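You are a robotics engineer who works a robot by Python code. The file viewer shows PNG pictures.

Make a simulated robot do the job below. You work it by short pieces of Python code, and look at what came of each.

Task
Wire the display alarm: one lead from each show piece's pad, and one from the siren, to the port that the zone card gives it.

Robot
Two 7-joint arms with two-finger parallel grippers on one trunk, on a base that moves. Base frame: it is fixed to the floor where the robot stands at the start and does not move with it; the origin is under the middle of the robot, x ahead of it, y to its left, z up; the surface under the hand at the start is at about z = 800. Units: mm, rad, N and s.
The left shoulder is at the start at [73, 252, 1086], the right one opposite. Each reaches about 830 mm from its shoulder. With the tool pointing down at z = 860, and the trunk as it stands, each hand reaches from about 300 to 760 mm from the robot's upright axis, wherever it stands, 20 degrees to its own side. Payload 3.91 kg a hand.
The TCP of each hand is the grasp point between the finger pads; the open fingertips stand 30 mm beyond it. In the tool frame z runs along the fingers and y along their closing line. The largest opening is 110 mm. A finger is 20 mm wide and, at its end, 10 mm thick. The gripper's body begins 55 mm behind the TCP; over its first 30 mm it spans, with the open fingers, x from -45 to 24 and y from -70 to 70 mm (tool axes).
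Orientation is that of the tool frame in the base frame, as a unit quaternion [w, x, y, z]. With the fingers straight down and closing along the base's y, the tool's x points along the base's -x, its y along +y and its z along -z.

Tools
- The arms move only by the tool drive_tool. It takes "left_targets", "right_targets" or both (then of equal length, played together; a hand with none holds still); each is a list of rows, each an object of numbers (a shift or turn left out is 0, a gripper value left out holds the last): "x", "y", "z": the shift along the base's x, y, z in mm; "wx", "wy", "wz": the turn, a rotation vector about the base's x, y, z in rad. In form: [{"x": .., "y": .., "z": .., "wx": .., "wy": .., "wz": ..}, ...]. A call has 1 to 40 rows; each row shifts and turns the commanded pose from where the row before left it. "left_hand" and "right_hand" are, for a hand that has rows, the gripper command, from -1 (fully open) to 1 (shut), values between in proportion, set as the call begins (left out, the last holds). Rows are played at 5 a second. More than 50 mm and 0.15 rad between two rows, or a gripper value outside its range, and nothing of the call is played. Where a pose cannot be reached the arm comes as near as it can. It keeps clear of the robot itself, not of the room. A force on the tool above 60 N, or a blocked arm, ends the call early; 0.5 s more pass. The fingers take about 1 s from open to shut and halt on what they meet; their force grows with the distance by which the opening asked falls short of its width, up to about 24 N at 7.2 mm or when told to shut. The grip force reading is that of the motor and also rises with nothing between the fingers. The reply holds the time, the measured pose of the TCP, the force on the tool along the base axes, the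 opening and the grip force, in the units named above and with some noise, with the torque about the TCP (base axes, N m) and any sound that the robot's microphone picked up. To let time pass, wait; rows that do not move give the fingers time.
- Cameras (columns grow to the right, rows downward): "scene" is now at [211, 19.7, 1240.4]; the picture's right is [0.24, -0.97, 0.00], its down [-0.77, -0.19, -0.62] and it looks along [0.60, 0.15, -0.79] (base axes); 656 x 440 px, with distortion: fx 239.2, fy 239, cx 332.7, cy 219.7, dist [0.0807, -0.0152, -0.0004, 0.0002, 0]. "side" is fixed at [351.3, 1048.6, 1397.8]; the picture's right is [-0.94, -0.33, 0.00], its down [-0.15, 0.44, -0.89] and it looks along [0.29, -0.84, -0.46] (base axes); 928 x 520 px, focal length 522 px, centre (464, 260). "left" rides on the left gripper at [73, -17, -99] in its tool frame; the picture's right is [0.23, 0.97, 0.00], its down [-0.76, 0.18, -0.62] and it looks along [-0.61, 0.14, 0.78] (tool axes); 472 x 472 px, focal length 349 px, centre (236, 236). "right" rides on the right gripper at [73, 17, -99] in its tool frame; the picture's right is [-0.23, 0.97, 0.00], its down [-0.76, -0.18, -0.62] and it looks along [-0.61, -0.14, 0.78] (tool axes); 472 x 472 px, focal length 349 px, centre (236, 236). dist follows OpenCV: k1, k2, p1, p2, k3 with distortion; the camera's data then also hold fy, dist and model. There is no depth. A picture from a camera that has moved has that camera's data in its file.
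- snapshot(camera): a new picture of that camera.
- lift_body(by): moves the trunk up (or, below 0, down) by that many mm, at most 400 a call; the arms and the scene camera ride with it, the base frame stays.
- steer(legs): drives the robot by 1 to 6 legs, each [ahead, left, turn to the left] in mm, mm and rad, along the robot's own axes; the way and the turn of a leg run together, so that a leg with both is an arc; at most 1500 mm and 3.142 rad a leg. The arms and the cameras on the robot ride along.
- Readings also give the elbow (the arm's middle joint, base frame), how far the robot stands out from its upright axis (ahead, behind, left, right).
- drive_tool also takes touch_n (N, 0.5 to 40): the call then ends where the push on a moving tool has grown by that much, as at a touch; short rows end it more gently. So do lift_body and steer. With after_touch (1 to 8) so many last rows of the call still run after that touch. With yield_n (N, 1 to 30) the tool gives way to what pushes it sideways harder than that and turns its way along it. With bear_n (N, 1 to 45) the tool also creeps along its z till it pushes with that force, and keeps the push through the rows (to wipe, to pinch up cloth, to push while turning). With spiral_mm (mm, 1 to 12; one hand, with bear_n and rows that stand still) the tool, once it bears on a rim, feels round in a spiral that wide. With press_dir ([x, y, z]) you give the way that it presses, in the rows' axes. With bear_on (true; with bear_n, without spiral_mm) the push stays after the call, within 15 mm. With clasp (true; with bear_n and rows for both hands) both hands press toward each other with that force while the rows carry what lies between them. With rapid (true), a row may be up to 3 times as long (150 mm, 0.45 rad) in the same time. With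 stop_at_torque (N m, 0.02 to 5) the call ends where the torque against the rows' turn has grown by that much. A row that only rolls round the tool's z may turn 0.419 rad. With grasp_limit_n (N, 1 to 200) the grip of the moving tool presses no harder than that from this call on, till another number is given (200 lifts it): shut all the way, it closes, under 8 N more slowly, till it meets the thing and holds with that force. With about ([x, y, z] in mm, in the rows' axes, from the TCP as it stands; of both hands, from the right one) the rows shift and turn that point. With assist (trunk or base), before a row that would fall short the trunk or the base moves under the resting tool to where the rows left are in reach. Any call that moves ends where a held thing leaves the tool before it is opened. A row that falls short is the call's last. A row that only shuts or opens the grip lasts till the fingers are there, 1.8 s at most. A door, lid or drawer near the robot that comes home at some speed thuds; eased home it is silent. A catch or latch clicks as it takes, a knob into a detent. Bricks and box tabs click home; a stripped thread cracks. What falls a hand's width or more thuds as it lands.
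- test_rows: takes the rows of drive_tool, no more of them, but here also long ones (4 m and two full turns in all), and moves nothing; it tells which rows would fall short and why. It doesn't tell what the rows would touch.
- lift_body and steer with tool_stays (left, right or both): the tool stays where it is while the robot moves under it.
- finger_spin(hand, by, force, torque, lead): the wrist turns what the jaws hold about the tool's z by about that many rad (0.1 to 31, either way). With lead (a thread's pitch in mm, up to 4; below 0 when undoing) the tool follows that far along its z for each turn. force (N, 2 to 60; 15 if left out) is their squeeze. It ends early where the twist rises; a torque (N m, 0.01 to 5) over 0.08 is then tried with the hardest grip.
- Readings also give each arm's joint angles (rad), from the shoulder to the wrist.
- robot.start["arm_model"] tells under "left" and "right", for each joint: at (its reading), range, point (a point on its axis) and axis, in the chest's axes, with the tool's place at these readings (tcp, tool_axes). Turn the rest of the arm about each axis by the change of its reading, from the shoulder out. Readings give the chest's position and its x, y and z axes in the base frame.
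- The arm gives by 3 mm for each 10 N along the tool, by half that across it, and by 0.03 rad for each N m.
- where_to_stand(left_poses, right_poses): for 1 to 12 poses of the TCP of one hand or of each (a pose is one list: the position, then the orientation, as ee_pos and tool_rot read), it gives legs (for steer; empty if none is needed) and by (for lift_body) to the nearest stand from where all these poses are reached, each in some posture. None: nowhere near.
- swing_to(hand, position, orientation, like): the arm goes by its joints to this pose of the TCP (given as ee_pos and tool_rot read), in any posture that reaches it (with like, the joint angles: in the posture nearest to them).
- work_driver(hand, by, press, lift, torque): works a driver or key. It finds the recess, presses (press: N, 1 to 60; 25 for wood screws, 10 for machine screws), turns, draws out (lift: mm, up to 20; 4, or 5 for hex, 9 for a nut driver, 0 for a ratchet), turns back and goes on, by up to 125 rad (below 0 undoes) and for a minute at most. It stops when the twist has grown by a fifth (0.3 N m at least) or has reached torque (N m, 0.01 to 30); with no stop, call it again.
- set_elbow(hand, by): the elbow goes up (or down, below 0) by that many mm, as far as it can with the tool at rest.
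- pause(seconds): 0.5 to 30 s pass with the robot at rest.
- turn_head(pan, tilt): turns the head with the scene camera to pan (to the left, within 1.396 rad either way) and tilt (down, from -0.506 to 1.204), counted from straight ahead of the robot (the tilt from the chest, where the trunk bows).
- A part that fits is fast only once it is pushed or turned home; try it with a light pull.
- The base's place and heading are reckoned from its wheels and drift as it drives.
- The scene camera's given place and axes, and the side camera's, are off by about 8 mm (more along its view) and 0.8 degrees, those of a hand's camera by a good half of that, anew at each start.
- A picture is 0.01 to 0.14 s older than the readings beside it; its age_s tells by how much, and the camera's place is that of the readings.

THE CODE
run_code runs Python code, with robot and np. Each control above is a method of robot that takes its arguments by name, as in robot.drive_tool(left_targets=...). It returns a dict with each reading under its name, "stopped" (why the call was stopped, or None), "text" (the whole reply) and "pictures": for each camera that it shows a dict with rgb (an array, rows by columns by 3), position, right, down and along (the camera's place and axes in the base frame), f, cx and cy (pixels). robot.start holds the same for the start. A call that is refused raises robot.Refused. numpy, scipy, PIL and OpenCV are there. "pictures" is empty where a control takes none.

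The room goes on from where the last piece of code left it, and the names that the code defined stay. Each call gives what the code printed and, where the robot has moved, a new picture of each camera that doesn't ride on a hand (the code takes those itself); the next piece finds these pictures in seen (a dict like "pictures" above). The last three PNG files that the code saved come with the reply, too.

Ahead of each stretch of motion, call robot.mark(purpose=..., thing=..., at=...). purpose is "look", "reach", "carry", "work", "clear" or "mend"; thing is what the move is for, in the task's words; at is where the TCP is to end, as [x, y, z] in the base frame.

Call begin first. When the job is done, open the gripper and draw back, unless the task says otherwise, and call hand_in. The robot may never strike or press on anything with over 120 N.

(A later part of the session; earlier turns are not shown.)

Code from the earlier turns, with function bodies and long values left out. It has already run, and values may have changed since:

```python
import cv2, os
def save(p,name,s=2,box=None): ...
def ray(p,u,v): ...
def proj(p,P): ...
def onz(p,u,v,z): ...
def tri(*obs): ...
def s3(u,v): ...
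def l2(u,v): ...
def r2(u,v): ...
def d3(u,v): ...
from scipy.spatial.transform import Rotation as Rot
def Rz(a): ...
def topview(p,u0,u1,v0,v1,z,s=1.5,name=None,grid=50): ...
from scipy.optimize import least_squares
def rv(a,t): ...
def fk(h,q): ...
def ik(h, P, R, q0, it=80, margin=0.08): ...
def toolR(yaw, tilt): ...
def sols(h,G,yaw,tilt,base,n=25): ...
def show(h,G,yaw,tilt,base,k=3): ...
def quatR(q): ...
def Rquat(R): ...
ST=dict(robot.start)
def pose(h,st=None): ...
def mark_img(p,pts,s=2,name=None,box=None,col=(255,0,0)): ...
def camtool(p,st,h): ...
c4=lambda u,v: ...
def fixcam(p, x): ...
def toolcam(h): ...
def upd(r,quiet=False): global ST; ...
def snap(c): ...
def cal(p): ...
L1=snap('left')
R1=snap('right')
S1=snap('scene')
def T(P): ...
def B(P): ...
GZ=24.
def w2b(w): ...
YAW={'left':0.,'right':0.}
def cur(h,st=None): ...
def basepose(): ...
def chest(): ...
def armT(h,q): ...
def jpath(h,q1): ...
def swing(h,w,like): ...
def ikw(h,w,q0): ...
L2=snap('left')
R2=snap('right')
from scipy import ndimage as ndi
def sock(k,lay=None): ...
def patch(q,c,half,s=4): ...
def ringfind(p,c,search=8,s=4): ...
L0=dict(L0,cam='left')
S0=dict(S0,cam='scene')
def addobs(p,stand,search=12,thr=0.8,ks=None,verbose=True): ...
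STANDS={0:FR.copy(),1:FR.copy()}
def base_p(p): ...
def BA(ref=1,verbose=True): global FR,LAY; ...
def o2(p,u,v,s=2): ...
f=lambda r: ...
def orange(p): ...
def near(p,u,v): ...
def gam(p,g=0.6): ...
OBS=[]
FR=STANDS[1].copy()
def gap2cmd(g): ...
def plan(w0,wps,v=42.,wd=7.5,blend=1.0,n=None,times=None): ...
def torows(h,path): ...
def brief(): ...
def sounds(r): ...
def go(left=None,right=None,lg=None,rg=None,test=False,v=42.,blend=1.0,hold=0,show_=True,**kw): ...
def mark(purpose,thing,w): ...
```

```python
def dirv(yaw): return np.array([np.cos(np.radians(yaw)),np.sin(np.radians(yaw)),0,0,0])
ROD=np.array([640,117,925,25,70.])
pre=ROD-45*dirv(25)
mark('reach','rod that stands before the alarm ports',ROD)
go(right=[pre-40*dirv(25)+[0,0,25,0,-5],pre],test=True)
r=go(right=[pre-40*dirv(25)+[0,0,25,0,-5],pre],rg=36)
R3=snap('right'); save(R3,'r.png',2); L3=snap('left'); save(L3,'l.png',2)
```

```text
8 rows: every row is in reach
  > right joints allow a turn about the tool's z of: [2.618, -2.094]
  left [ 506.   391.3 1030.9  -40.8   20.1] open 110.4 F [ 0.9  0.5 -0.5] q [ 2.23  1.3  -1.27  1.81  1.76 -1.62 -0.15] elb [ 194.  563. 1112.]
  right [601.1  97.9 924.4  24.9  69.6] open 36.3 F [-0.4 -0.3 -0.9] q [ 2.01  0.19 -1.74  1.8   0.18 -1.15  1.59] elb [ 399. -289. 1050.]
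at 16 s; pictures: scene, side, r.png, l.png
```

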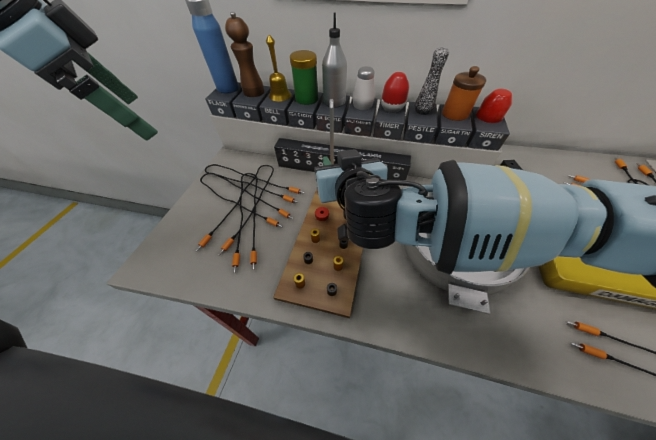

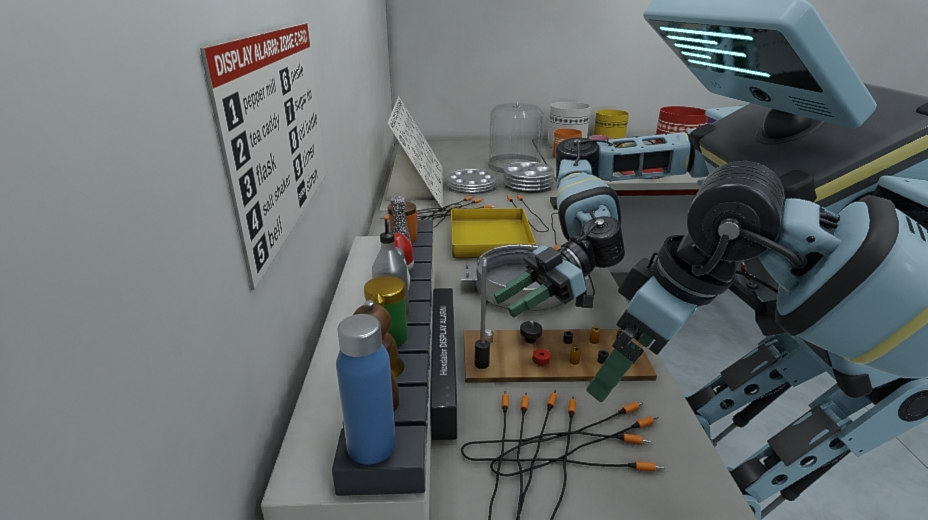

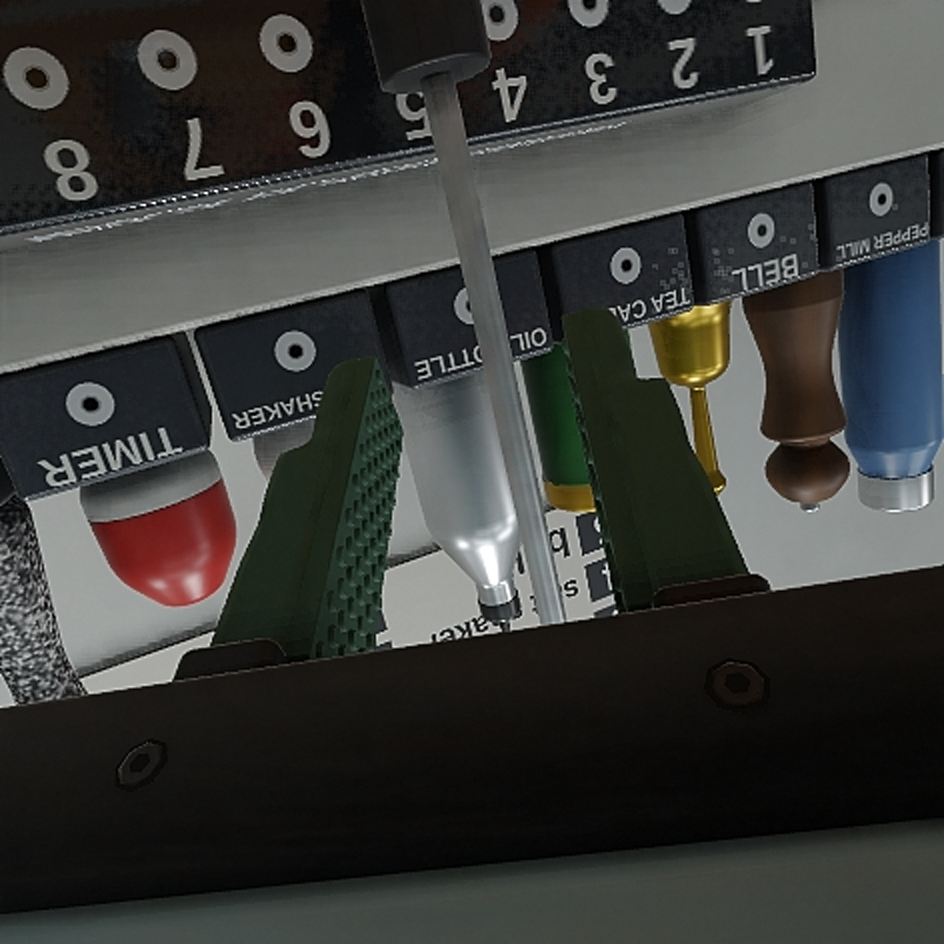

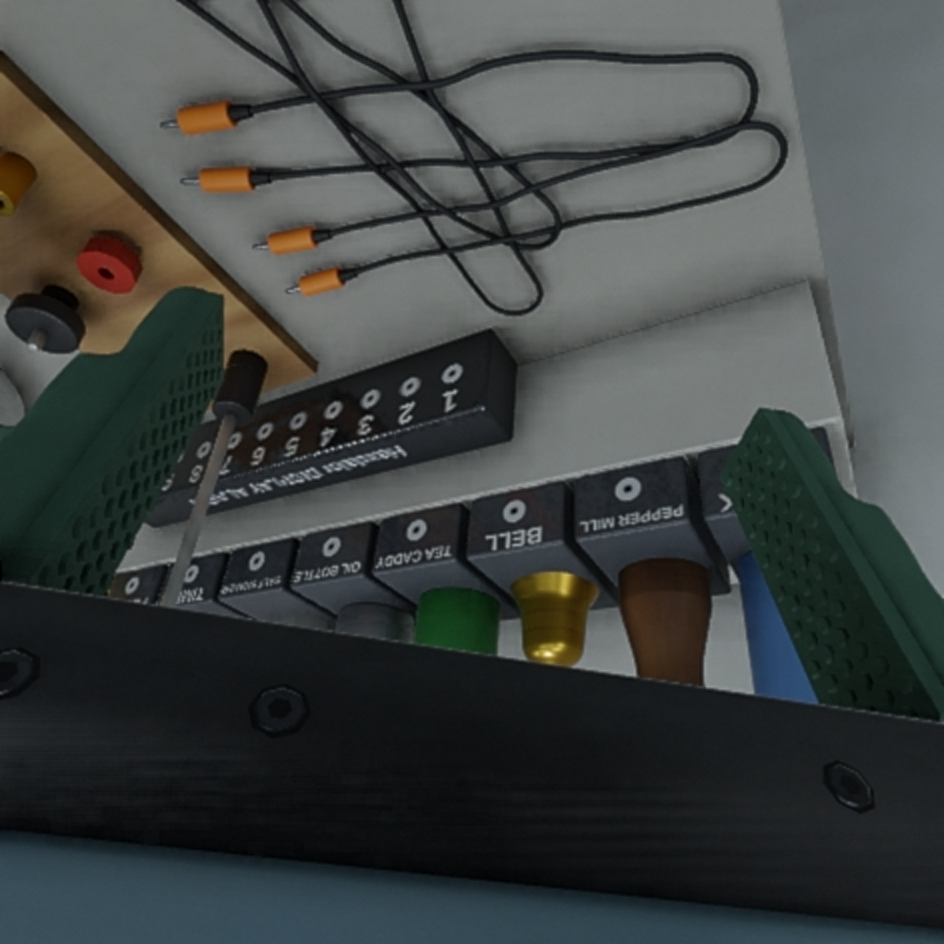

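```python
addobs(R3,1,5,0.9); BA(); FR=STANDS[1].copy()
def linefit(obs,z0=925):
    def res(x):
        out=[]
        for q,u,v in obs:
            o,d=ray(q,u,v); a=B([x[0],x[1],z0]); e=Rz(FR[2])@np.array([x[2],x[3],1]); n=np.cross(d,e); out.append((a-o)@n/np.linalg.norm(n))
        return out
    s=least_squares(res,[640,117,0,0]); return s.x,s.fun
x,e=linefit([o2(R3,440,95),o2(R3,480,290),o2(R3,548,610),o2(L3,227,430),o2(L3,177,590),o2(R2,775,45),o2(R2,822,260),o2(L1,483,440),o2(L1,484,580)])
print(np.array2string(x,precision=3),e)
print('holder top',f(tri(o2(L1,483,417),o2(L2,231,413),o2(R2,769,15),o2(R3,436,76))))
save(gam(R3),'r.png',10,(170,0,260,70))
```

```text
right [(6, 0.92, [2.3, 2.5]), (7, 0.92, [2.8, 2.5]), (8, 0.91, [3.1, 2.5]), ('pepper mill', 0.91, [0.1, 1.9]), ('bell', 0.92, [0.7, 1.9]), ('tea caddy', 0.91, [1.4, 1.8]), ('salt shaker', 0.91, [2.6, 1.7]), ('timer', 0.91, [3.3, 1.6])]
LAY [687.26 253.18  31.92 831.96 726.81 419.1   68.8  915.82] sd [0.82 1.3  0.05 0.7  0.71 1.4  0.11 0.72]
left [-3.4 -5.4  2.3] [ 0.27 -0.59 -0.05] sd [0.4 0.5 0.6]
right [-1.5 -2.2  4.4] [-0.07 -0.05  0.1 ] sd [0.5 0.5 0.5]
scene [ 1.9 -2.4  7.7] [-0.65  0.14  0.55] sd [1.4 2.7 1.2]
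stand 0 [ 1.2 -0.9] 21.07
stand 1 [-0. -0.] 21.35
rms [0.04, 0.04, 0.05, 0.04, 0.03, 0.08, 0.04, 0.06] cost 28.8
[641.178 118.219   0.017   0.   ] [ 0.  -0.1  0.3  0.2  0.   0.5 -0.  -0.5 -0.2]
holder top (array([638.6, 117.9, 856.7]), [1.1, 1.1, 0.6, 1.3])
at 16 s; pictures: r.png
```

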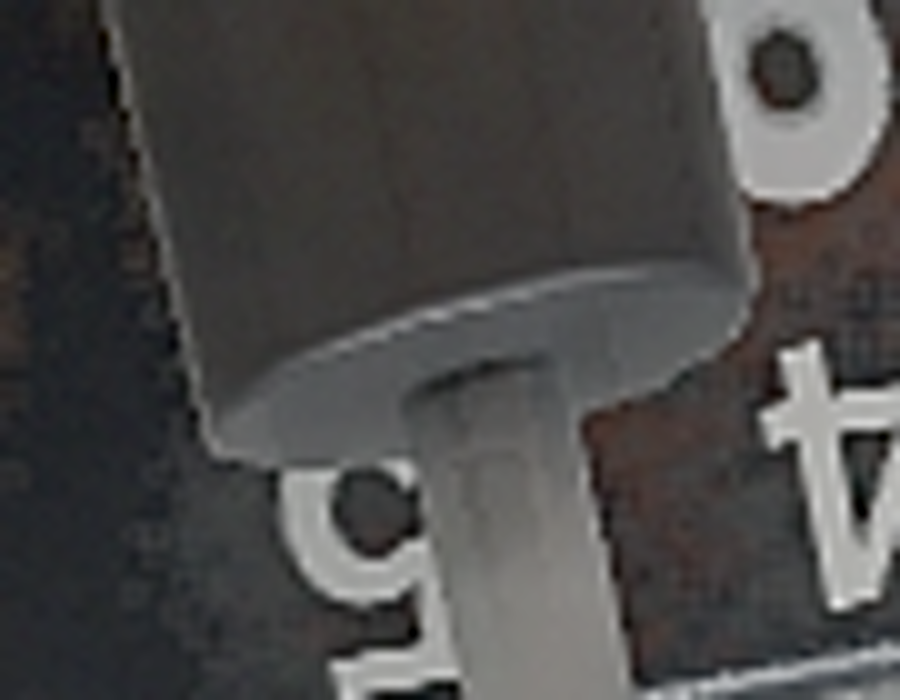

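```python
ROD=np.array([641.2,118.2,925,25,70.])
r=go(right=ROD,v=25)
def grip(h,g,rows=1,**kw):
    r=upd(robot.drive_tool(**{h+'_targets':[dict(x=0.)]*rows,h+'_hand':gap2cmd(g)},**kw)); sounds(r)
    print(' ',h,'open',ST[h+'_opening'],'grip',ST[h+'_grip_force'],'F',np.array(ST[h+'_ft_force'])@Rz(FR[2]),'t',ST['t']); return r
r=grip('right',0)
R4=snap('right'); save(R4,'r.png',2)
```

```text
> right joints allow a turn about the tool's z of: [2.618, -1.745]
  left [ 506.4  390.9 1030.7  -40.9   20.1] open 110.4 F [ 0.1 -0.1  0.1] q [ 2.23  1.3  -1.27  1.81  1.76 -1.62 -0.15] elb [ 195.  563. 1107.]
  right [639.2 117.9 924.7  24.9  70.1] open 36.3 F [-0.6  0.4 -0.1] q [ 2.01  0.12 -1.73  1.6   0.21 -1.03  1.56] elb [ 400. -266. 1050.]
  > right joints allow a turn about the tool's z of: [2.618, -1.745]
  right open 7.2 grip 23.8 F [-0.4 -0.8  0.4] t 17.5
at 18 s; pictures: scene, side, r.png
```

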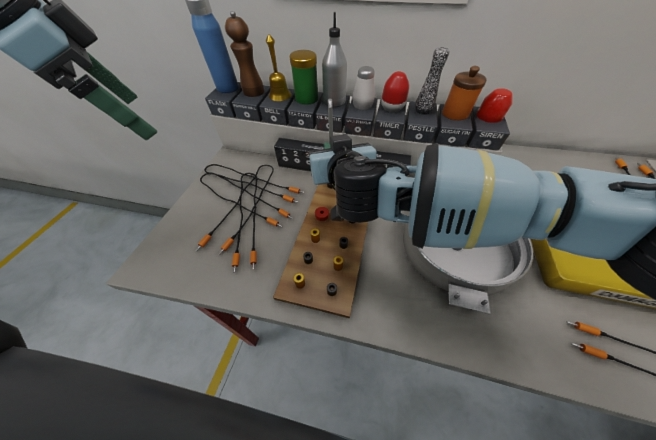

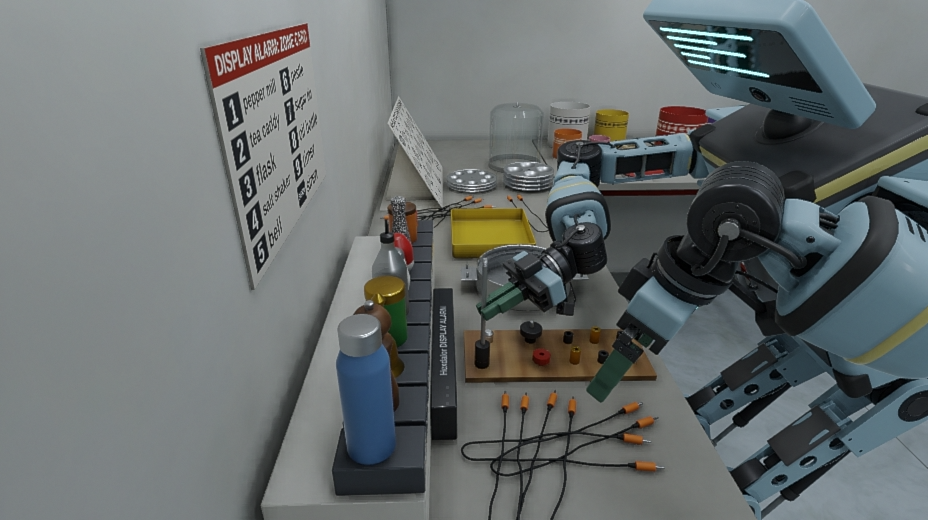

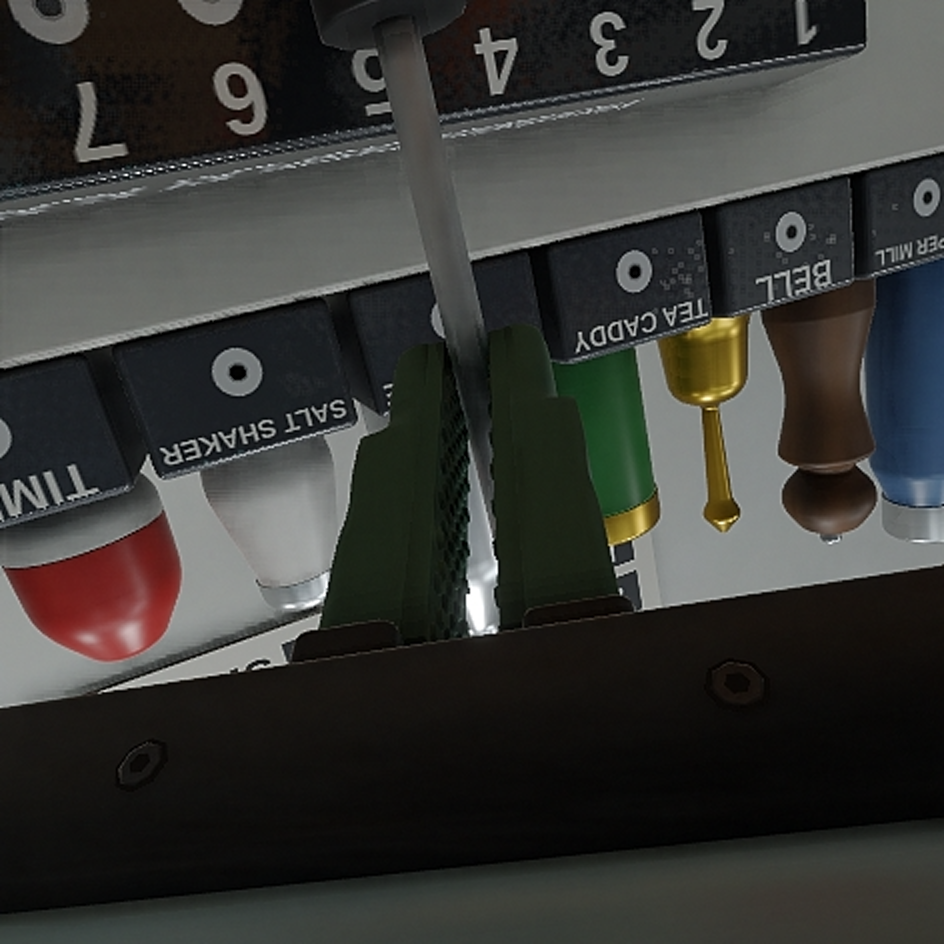

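```python
CMD={}
def cmdw(h): return CMD[h].copy() if h in CMD else cur(h)
def torows(h,path):
    w0=cmdw(h); P,R=w2b(w0); E=np.zeros(3)
    if h not in CMD:
        P,Rm=pose(h); E=Rot.from_matrix(Rm@R.T).as_rotvec(); R=Rm
        if np.linalg.norm(E)<0.004: E=np.zeros(3); R=w2b(w0)[1]
    rows=[]; N=len(path)
    for i,w in enumerate(path):
        P1,R1_=w2b(w); R1_=Rot.from_rotvec(E*max(0,1-(i+1)/min(N,3))).as_matrix()@R1_
        dw=Rot.from_matrix(R1_@R.T).as_rotvec(); dp=P1-P; P,R=P1,R1_
        rows.append(dict(x=float(dp[0]),y=float(dp[1]),z=float(dp[2]),wx=float(dw[0]),wy=float(dw[1]),wz=float(dw[2])))
    return rows
def sounds(r):
    for l in r['text'].split('\n'):
        if not any(l.startswith(k) for k in('t:','left_','right_','trunk','robot x','stands','chest','head','left joints allow','right joints allow')): print('  >',l)
def go(left=None,right=None,lg=None,rg=None,test=False,v=42.,blend=1.0,hold=0,show_=True,**kw):
    ws={h:w for h,w in(('left',left),('right',right)) if w is not None}
    ws={h:(list(w) if np.ndim(w)==2 else [w]) for h,w in ws.items()}
    n=max(len(plan(cmdw(h),w,v=v,blend=blend)) for h,w in ws.items())
    paths={h:plan(cmdw(h),w,v=v,blend=blend,n=n) for h,w in ws.items()}
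    a={h+'_targets':torows(h,p)+[dict(x=0.)]*hold for h,p in paths.items()}
    if test:
        r=robot.test_rows(**a); print(n,'rows:',r['text']); return r
    if lg is not None: a['left_hand']=gap2cmd(lg)
    if rg is not None: a['right_hand']=gap2cmd(rg)
    r=upd(robot.drive_tool(**a,**kw)); sounds(r)
    for h,w in ws.items():
        YAW[h]=w[-1][3]; e=cur(h)-w[-1]
        if r.get('stopped') or np.abs(e[:3]).max()>5 or np.abs(e[3:]).max()>2 or 'yield_n' in kw or 'bear_n' in kw: CMD.pop(h,None)
        else: CMD[h]=np.array(w[-1],float)
    if show_: brief()
    return r
w=cur('right'); mark('carry','rod that stands before the alarm ports',w+[0,0,55,0,0])
r=go(right=w+[0.5,0,55,0,0],v=15,blend=0.5,touch_n=8,hold=2)
R5=snap('right'); save(R5,'r.png',2); L4=snap('left'); save(gam(L4),'l.png',6,(50,150,200,300))
```

```text
left [ 506.5  391.  1030.6  -40.9   20.1] open 110.4 F [ 0.5  0.4 -0.2] q [ 2.23  1.3  -1.27  1.8   1.76 -1.62 -0.15] elb [ 198.  563. 1109.]
  right [640.5 118.5 977.6  24.9  70. ] open 7.2 F [ 0.2 -0.8 -0.8] q [ 2.12  0.12 -1.68  1.63  0.34 -1.05  1.5 ] elb [ 404. -270. 1085.]
at 20 s; pictures: scene, side, r.png, l.png
```

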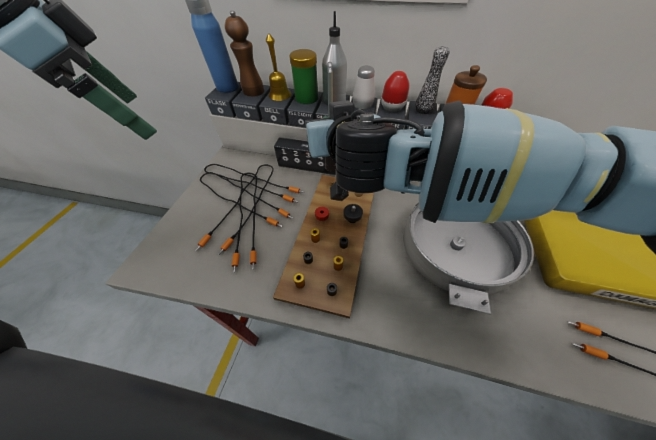

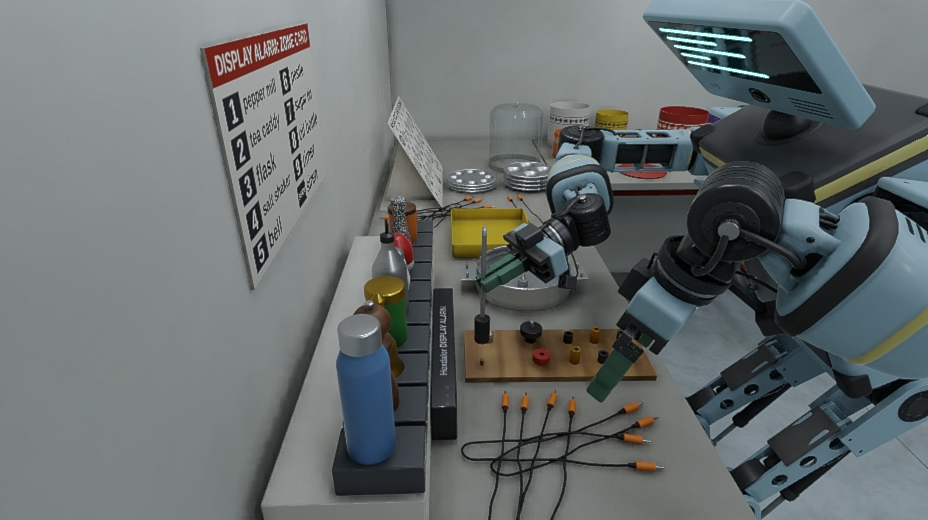

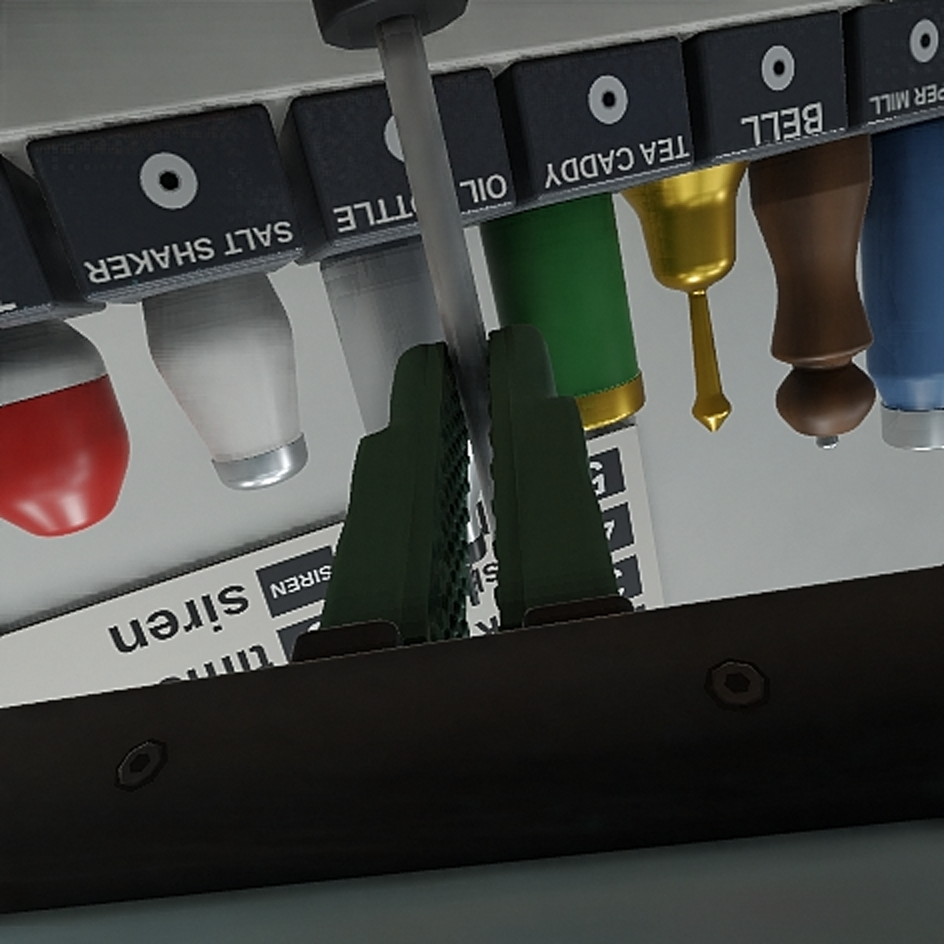

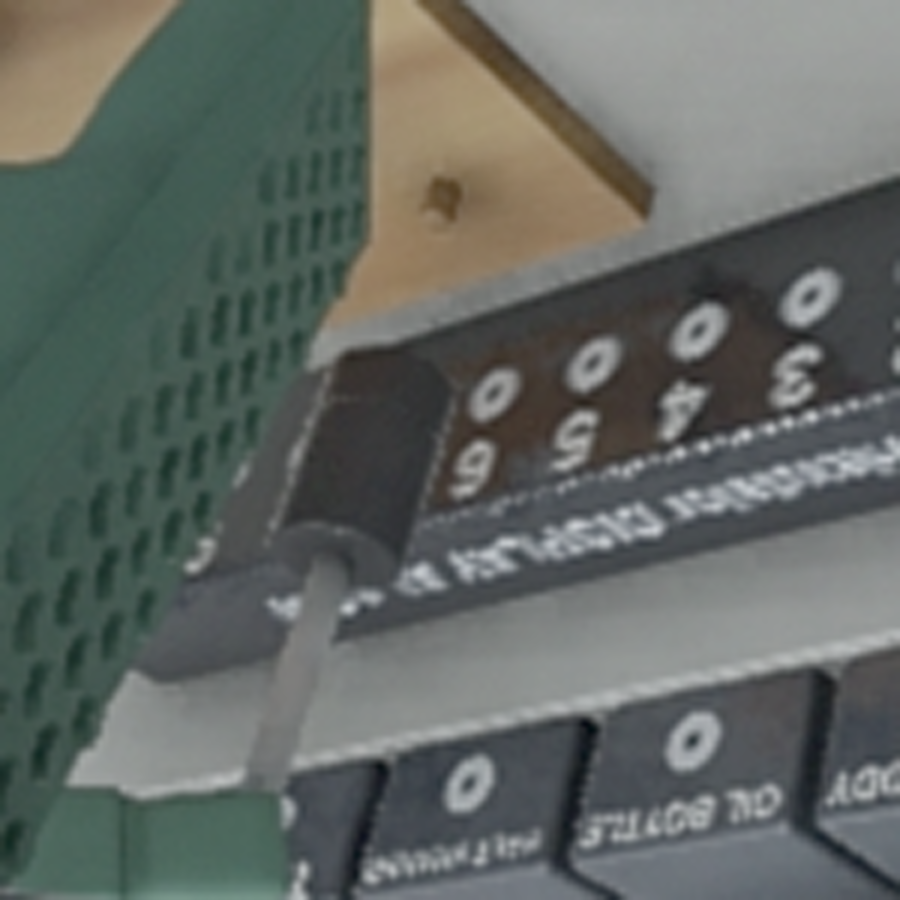

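```python
PEG=np.array([638.7,118.0]); print('peg',T(onz(cal(L4),50+440/6,150+214/6,818)),T(onz(cal(L4),50+447/6,150+185/6,810)))
TRAY=np.array([583,-435,815,-48,-20.])
wps=[[590,50,1010,18,62],[555,-200,1010,-15,25],TRAY+[0,20,130,5,5],TRAY+[0,0,22,0,0]]
go(right=wps,test=True)
mark('carry','rod that stands before the alarm ports',TRAY)
r=go(right=wps)
R6=snap('right'); save(R6,'r.png',2)
```

```text
peg [642.9 116.1 818. ] [642.2 116.2 810. ]
20 rows: every row is in reach
  left [ 506.4  390.9 1030.8  -40.9   20.1] open 110.4 F [ 0.7  0.2 -0.3] q [ 2.22  1.3  -1.26  1.81  1.76 -1.62 -0.15] elb [ 194.  562. 1110.]
  right [ 583.9 -434.7  836.7  -48.1  -19.5] open 7.2 F [ 0.6  0.5 -0.6] q [ 1.98  0.78 -1.48  0.82  1.76 -1.73  0.89] elb [ 323. -470. 1059.]
at 25 s; pictures: scene, side, r.png
```

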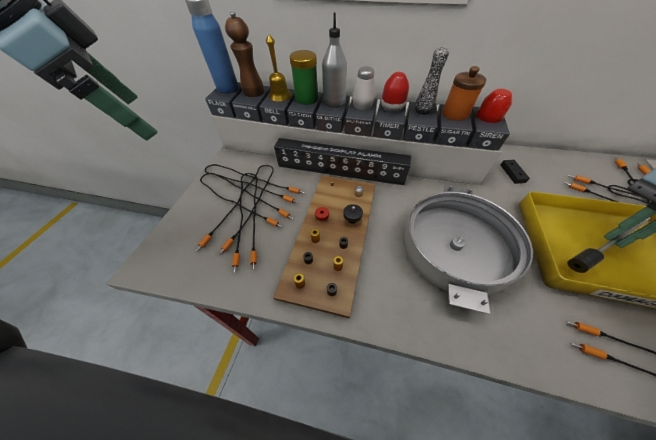

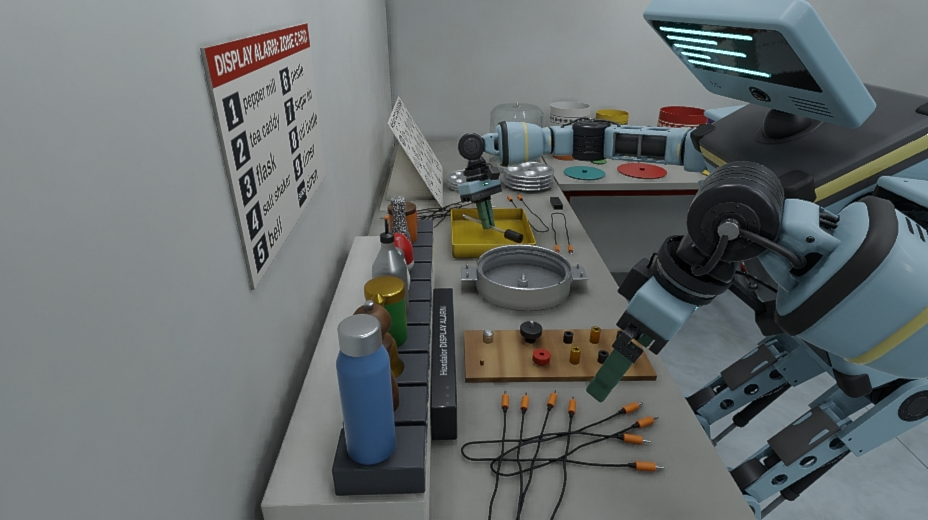

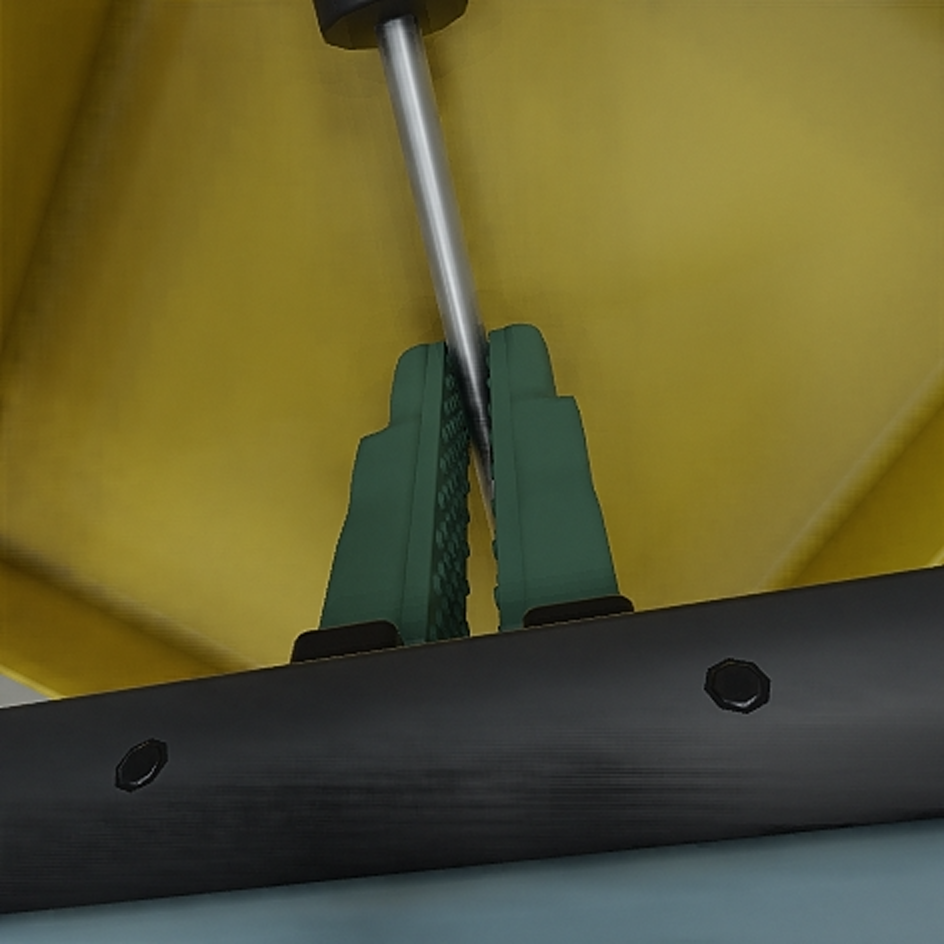

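```python
r=go(right=[583,-435,810,-48,-21.5],v=6,blend=0.5,touch_n=2.5)
print(r['text'][:300])
```

```text
STOPPED: stopped in row 6 (right hand): the force on the tool changed by as much as was asked; the commanded pose now lies on the row's line, as far along as the tool got
  > stopped in row 6 (right hand): the force on the tool changed by as much as was asked; the commanded pose now lies on the row's line, as far along as the tool got
  left [ 506.3  391.  1030.7  -40.9   20.1] open 110.4 F [-0.9 -0.5  0.1] q [ 2.22  1.3  -1.26  1.81  1.76 -1.62 -0.15] elb [ 194.  562. 1110.]
  right [ 584.9 -433.2  816.2  -48.   -21.2] open 7.2 F [ 0.3 -0.6 -1.4] q [ 1.94  0.74 -1.46  0.74  1.76 -1.73  0.84] elb [ 333. -459. 1049.]
t: 26.4
left_ee_pos: [321.5, 551.2, 1053.2]
left_tool_rot: [0.172, 0.167, 0.97, -0.029]
left_ft_force: [-0.7, -0.8, 0.1]
left_moment: [-0.02, 0.01, 0.03]
left_opening: 110.4
left_grip_force: 0.0
left_joint angles: [2.222, 1.297, -1.265, 1.806, 1.761, -1.621, -0.152]
left_elbow: [-23.7, 593.6, 1109.7
at 26 s; pictures: scene, side
```

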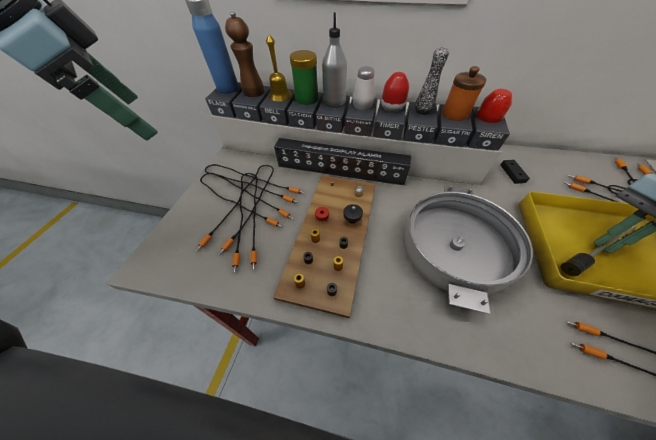

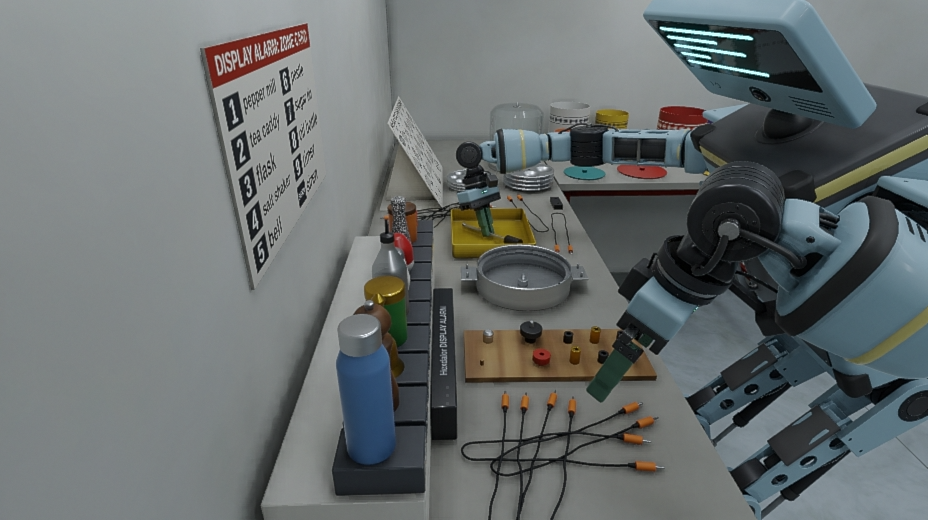

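```python
Ls=[snap('left') for _ in range(4)]
def avg(ps):
    q=dict(ps[0]); q['rgb']=np.mean([p['rgb'].astype(np.float32) for p in ps],0); return q
La=avg(Ls); save(gam(La,0.5),'l.png',7,(110,0,400,170))
topview(cal(L1),360,700,170,480,803,4,'t1.png')
```

```text
at 26 s; pictures: t1.png
```

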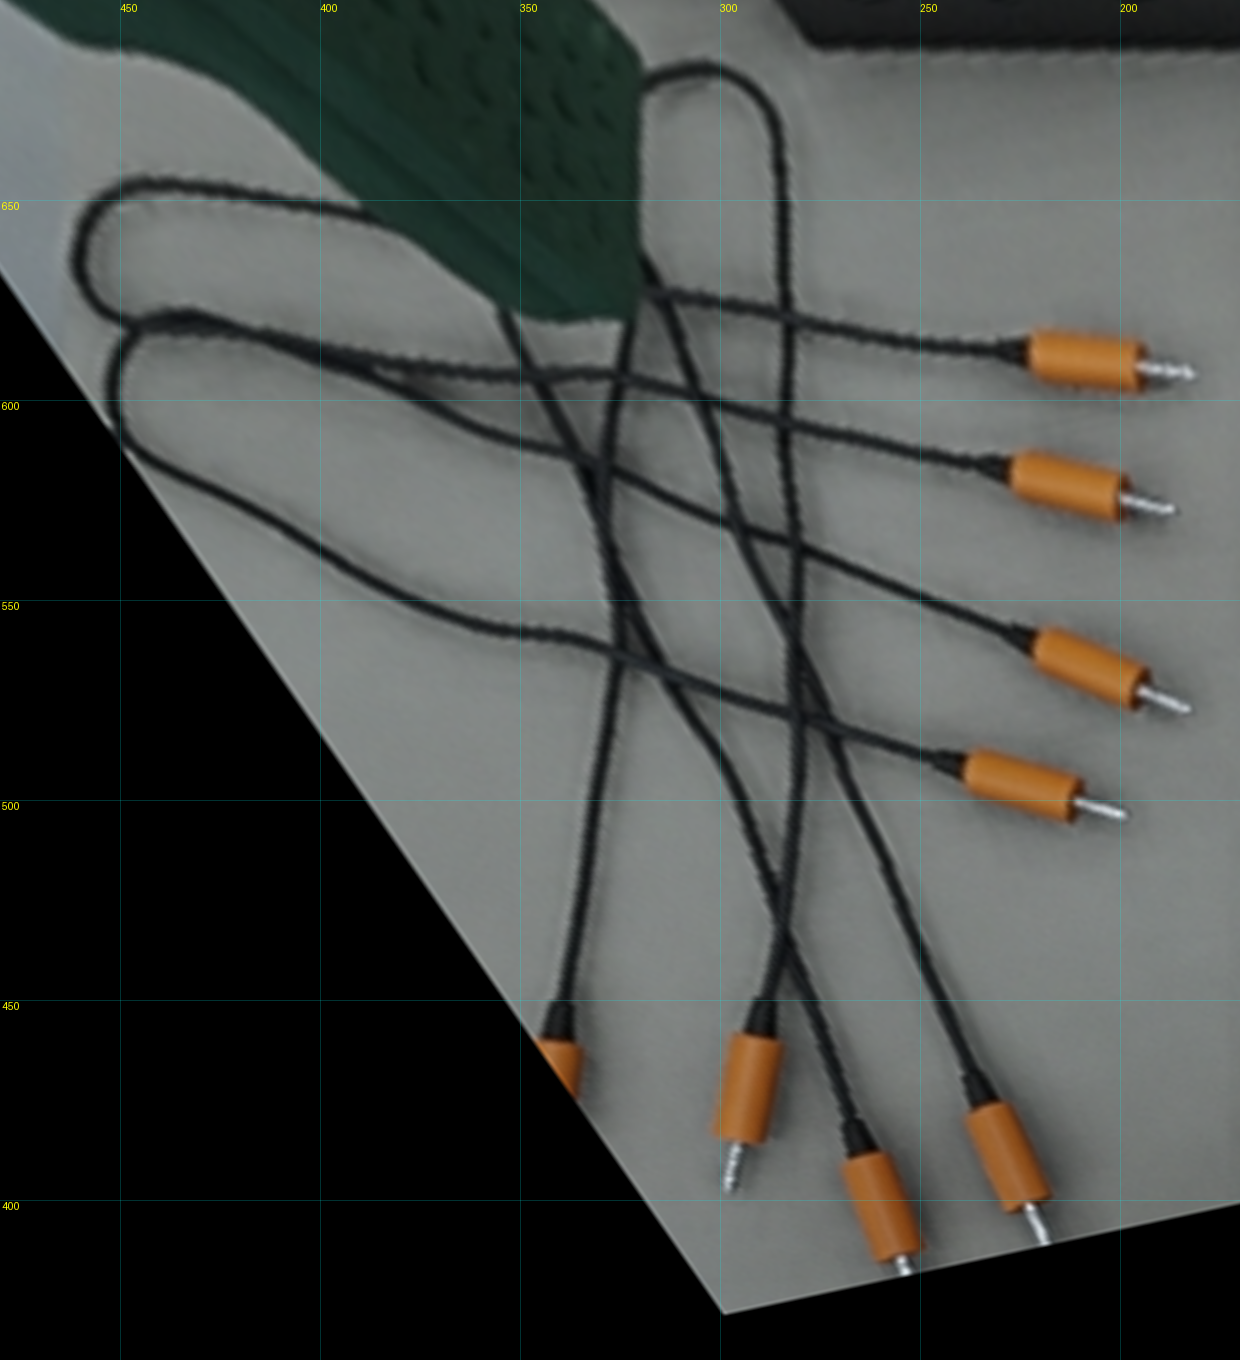

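View /workdir/runs/start0/l.png

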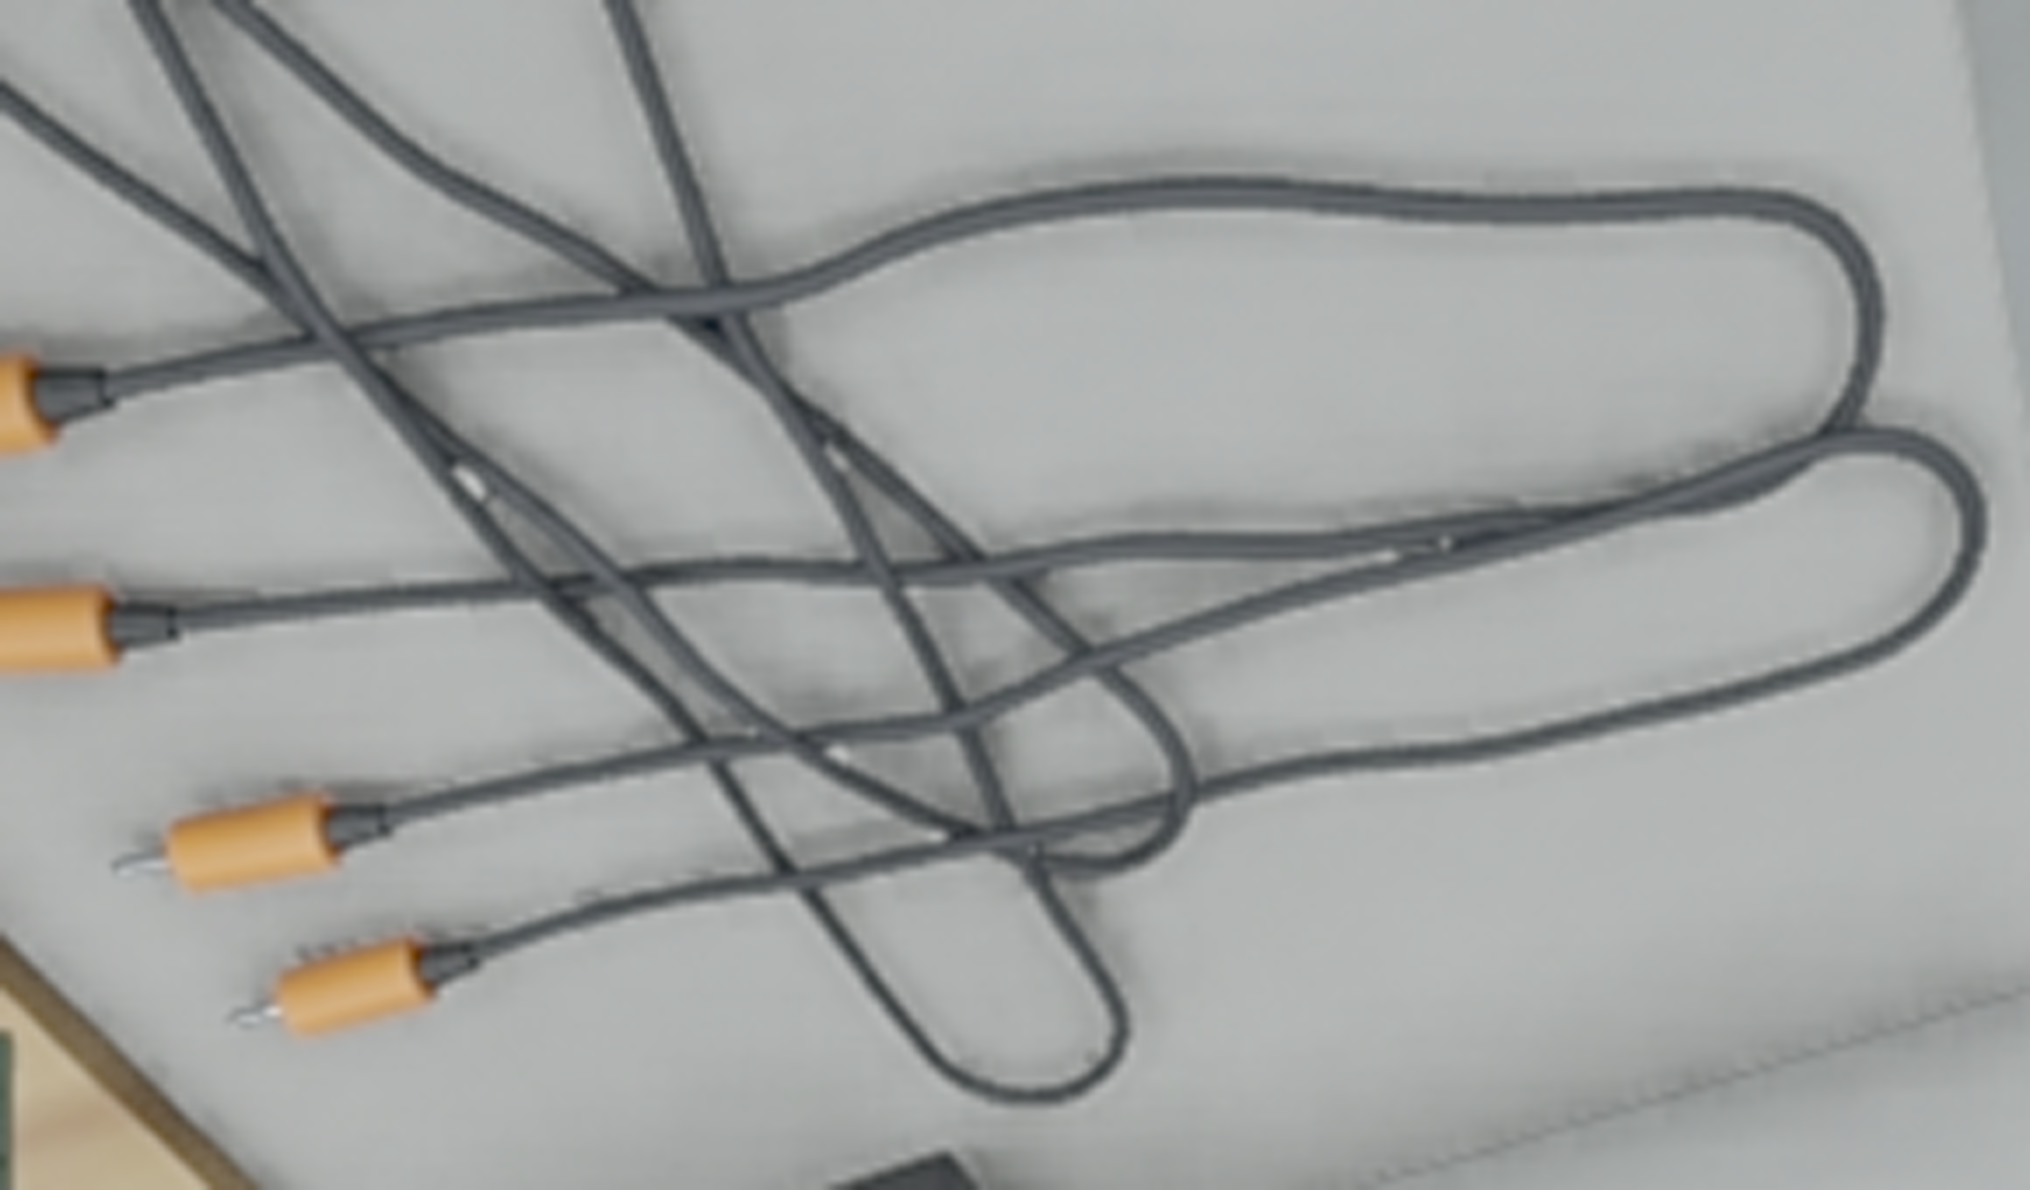

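```python
TZ=800.8; PR=6.3; PL=27.; TILT=22.
def plugfit(p,guess,z=None,free=False,dbg=None):
    # guess: (u,v,yaw) of the orange body's middle; returns the same, fitted to its outline
    q=cal(p); z=TZ+PR if z is None else z
    c=proj(q,B([guess[0],guess[1],z])); dist=np.linalg.norm(B([guess[0],guess[1],z])-q['position']); hw=int(30*q['f']/dist)+4
    x0,y0=max(0,int(c[0])-hw),max(0,int(c[1])-hw); a=p['rgb'][y0:int(c[1])+hw,x0:int(c[0])+hw].astype(np.float32); s=4
    a=cv2.resize(a,None,fx=s,fy=s,interpolation=cv2.INTER_CUBIC)
    o=(a[...,0]-a[...,2])/(a[...,0]+a[...,2]+25); m=(o>0.3)&(a[...,0]>1.3*a[...,1])
    lab,n=ndi.label(m); cc=(c-[x0,y0]+.5)*s-.5; best=None
    for i in range(1,n+1):
        yy,xx=np.nonzero(lab==i)
        if len(xx)<150: continue
        d=np.hypot(xx.mean()-cc[0],yy.mean()-cc[1])
        if best is None or d<best[0]: best=(d,xx,yy)
    pts=(np.c_[best[1],best[2]]+.5)/s-.5+[x0,y0]; pts=cv2.convexHull(pts.astype(np.float32))[:,0]
    ph=np.radians(np.arange(0,360,7.5)); D=np.c_[np.cos(ph),np.sin(ph)]; sup=(pts@D.T).max(0); th=np.linspace(0,2*np.pi,48,endpoint=False)
    def model(x):
        e=dirv(x[2])[:3]; n_=np.array([-e[1],e[0],0]); r,L=(x[3],x[4])
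        ring=np.outer(np.cos(th),n_)*r+np.outer(np.sin(th),[0,0,r]); c3=np.array([x[0],x[1],z])
        return proj(q,B(np.vstack([c3+e*L/2+ring,c3-e*L/2+ring])))
    def res(x): return np.r_[(model(x)@D.T).max(0)-sup,(x[3]-PR)*(0.1 if free else 2),(x[4]-PL)*(0.1 if free else 1)]
    sol=least_squares(res,np.r_[guess[:3],PR,PL],loss='soft_l1',f_scale=0.5)
    if dbg: mark_img(p,cv2.convexHull(model(sol.x).astype(np.float32))[::2,0],6,dbg,(x0,y0,int(c[0])+hw,int(c[1])+hw),(0,255,255))
    print('  plug',np.array2string(sol.x,precision=2),'rms',round(float(np.sqrt((sol.fun[:-2]**2).mean())),2))
    return sol.x[:3]
def graspw(pl,tilt=None,back=2.0,clear=0.8):
    t=TILT if tilt is None else tilt; a=np.radians(t)
    return np.array([pl[0],pl[1],TZ+clear+10*np.sin(a)+6*np.cos(a),pl[2],t])-back*dirv(pl[2])
for g in [(610,208,-95),(578,213,-102),(533,207,-112),(504,224,-105)]: plugfit(L1,g,free=True); plugfit(Ls[0],g,free=True)
UP=np.array([0,0,1,0,0.])
wr=cur('right')
mark('clear','rod that stands before the alarm ports',[560,-470,1010,-35,0])
r=grip('right',26)
p4=plugfit(Ls[0],(610,208,-95)); G=graspw(p4)
wl=[G+[-30,60,150,20,0],G+45*UP]
go(left=wl,right=[wr+60*UP,[560,-470,1010,-35,0]],test=True)
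mark('reach','lead for the flask',G)
r=go(left=wl,right=[wr+60*UP,[560,-470,1010,-35,0]],lg=24,hold=1)
L5=snap('left'); R7=snap('right'); save(gam(L5,0.7),'l.png',2); save(gam(R7,0.7),'r.png',2)
```

```text
plug [607.66 207.03 -96.8    4.7   26.72] rms 0.31
  plug [607.4  207.41 -96.91   5.17  23.92] rms 0.15
  plug [ 576.96  211.54 -103.55    4.85   26.71] rms 0.32
  plug [ 576.56  212.01 -103.05    5.16   24.63] rms 0.22
  plug [ 532.01  206.52 -113.49    4.82   26.64] rms 0.34
  plug [ 531.75  207.03 -112.5     5.26   24.31] rms 0.15
  plug [ 502.96  223.07 -106.68    5.     26.58] rms 0.35
  plug [ 502.95  223.33 -106.65    5.41   23.87] rms 0.2
  right open 26.1 grip 0.1 F [-0.1 -0.2 -1.1] t 27.0
  plug [607.41 207.4  -96.8    5.17  24.09] rms 0.16
10 rows: every row is in reach
  left [609.3 211.8 854.2 -96.9  22. ] open 23.8 F [-0.3  0.4  0.4] q [ 1.91  0.7  -1.35  1.3   1.74 -1.44 -1.11] elb [ 344.  442. 1042.]
  right [ 560.9 -470.1 1009.9  -35.4   -0.2] open 26.1 F [-0.4  0.4 -0.3] q [ 2.26  0.99 -1.39  1.25  1.56 -1.89  0.88] elb [ 270. -516. 1128.]
at 30 s; pictures: scene, side, l.png, r.png
```

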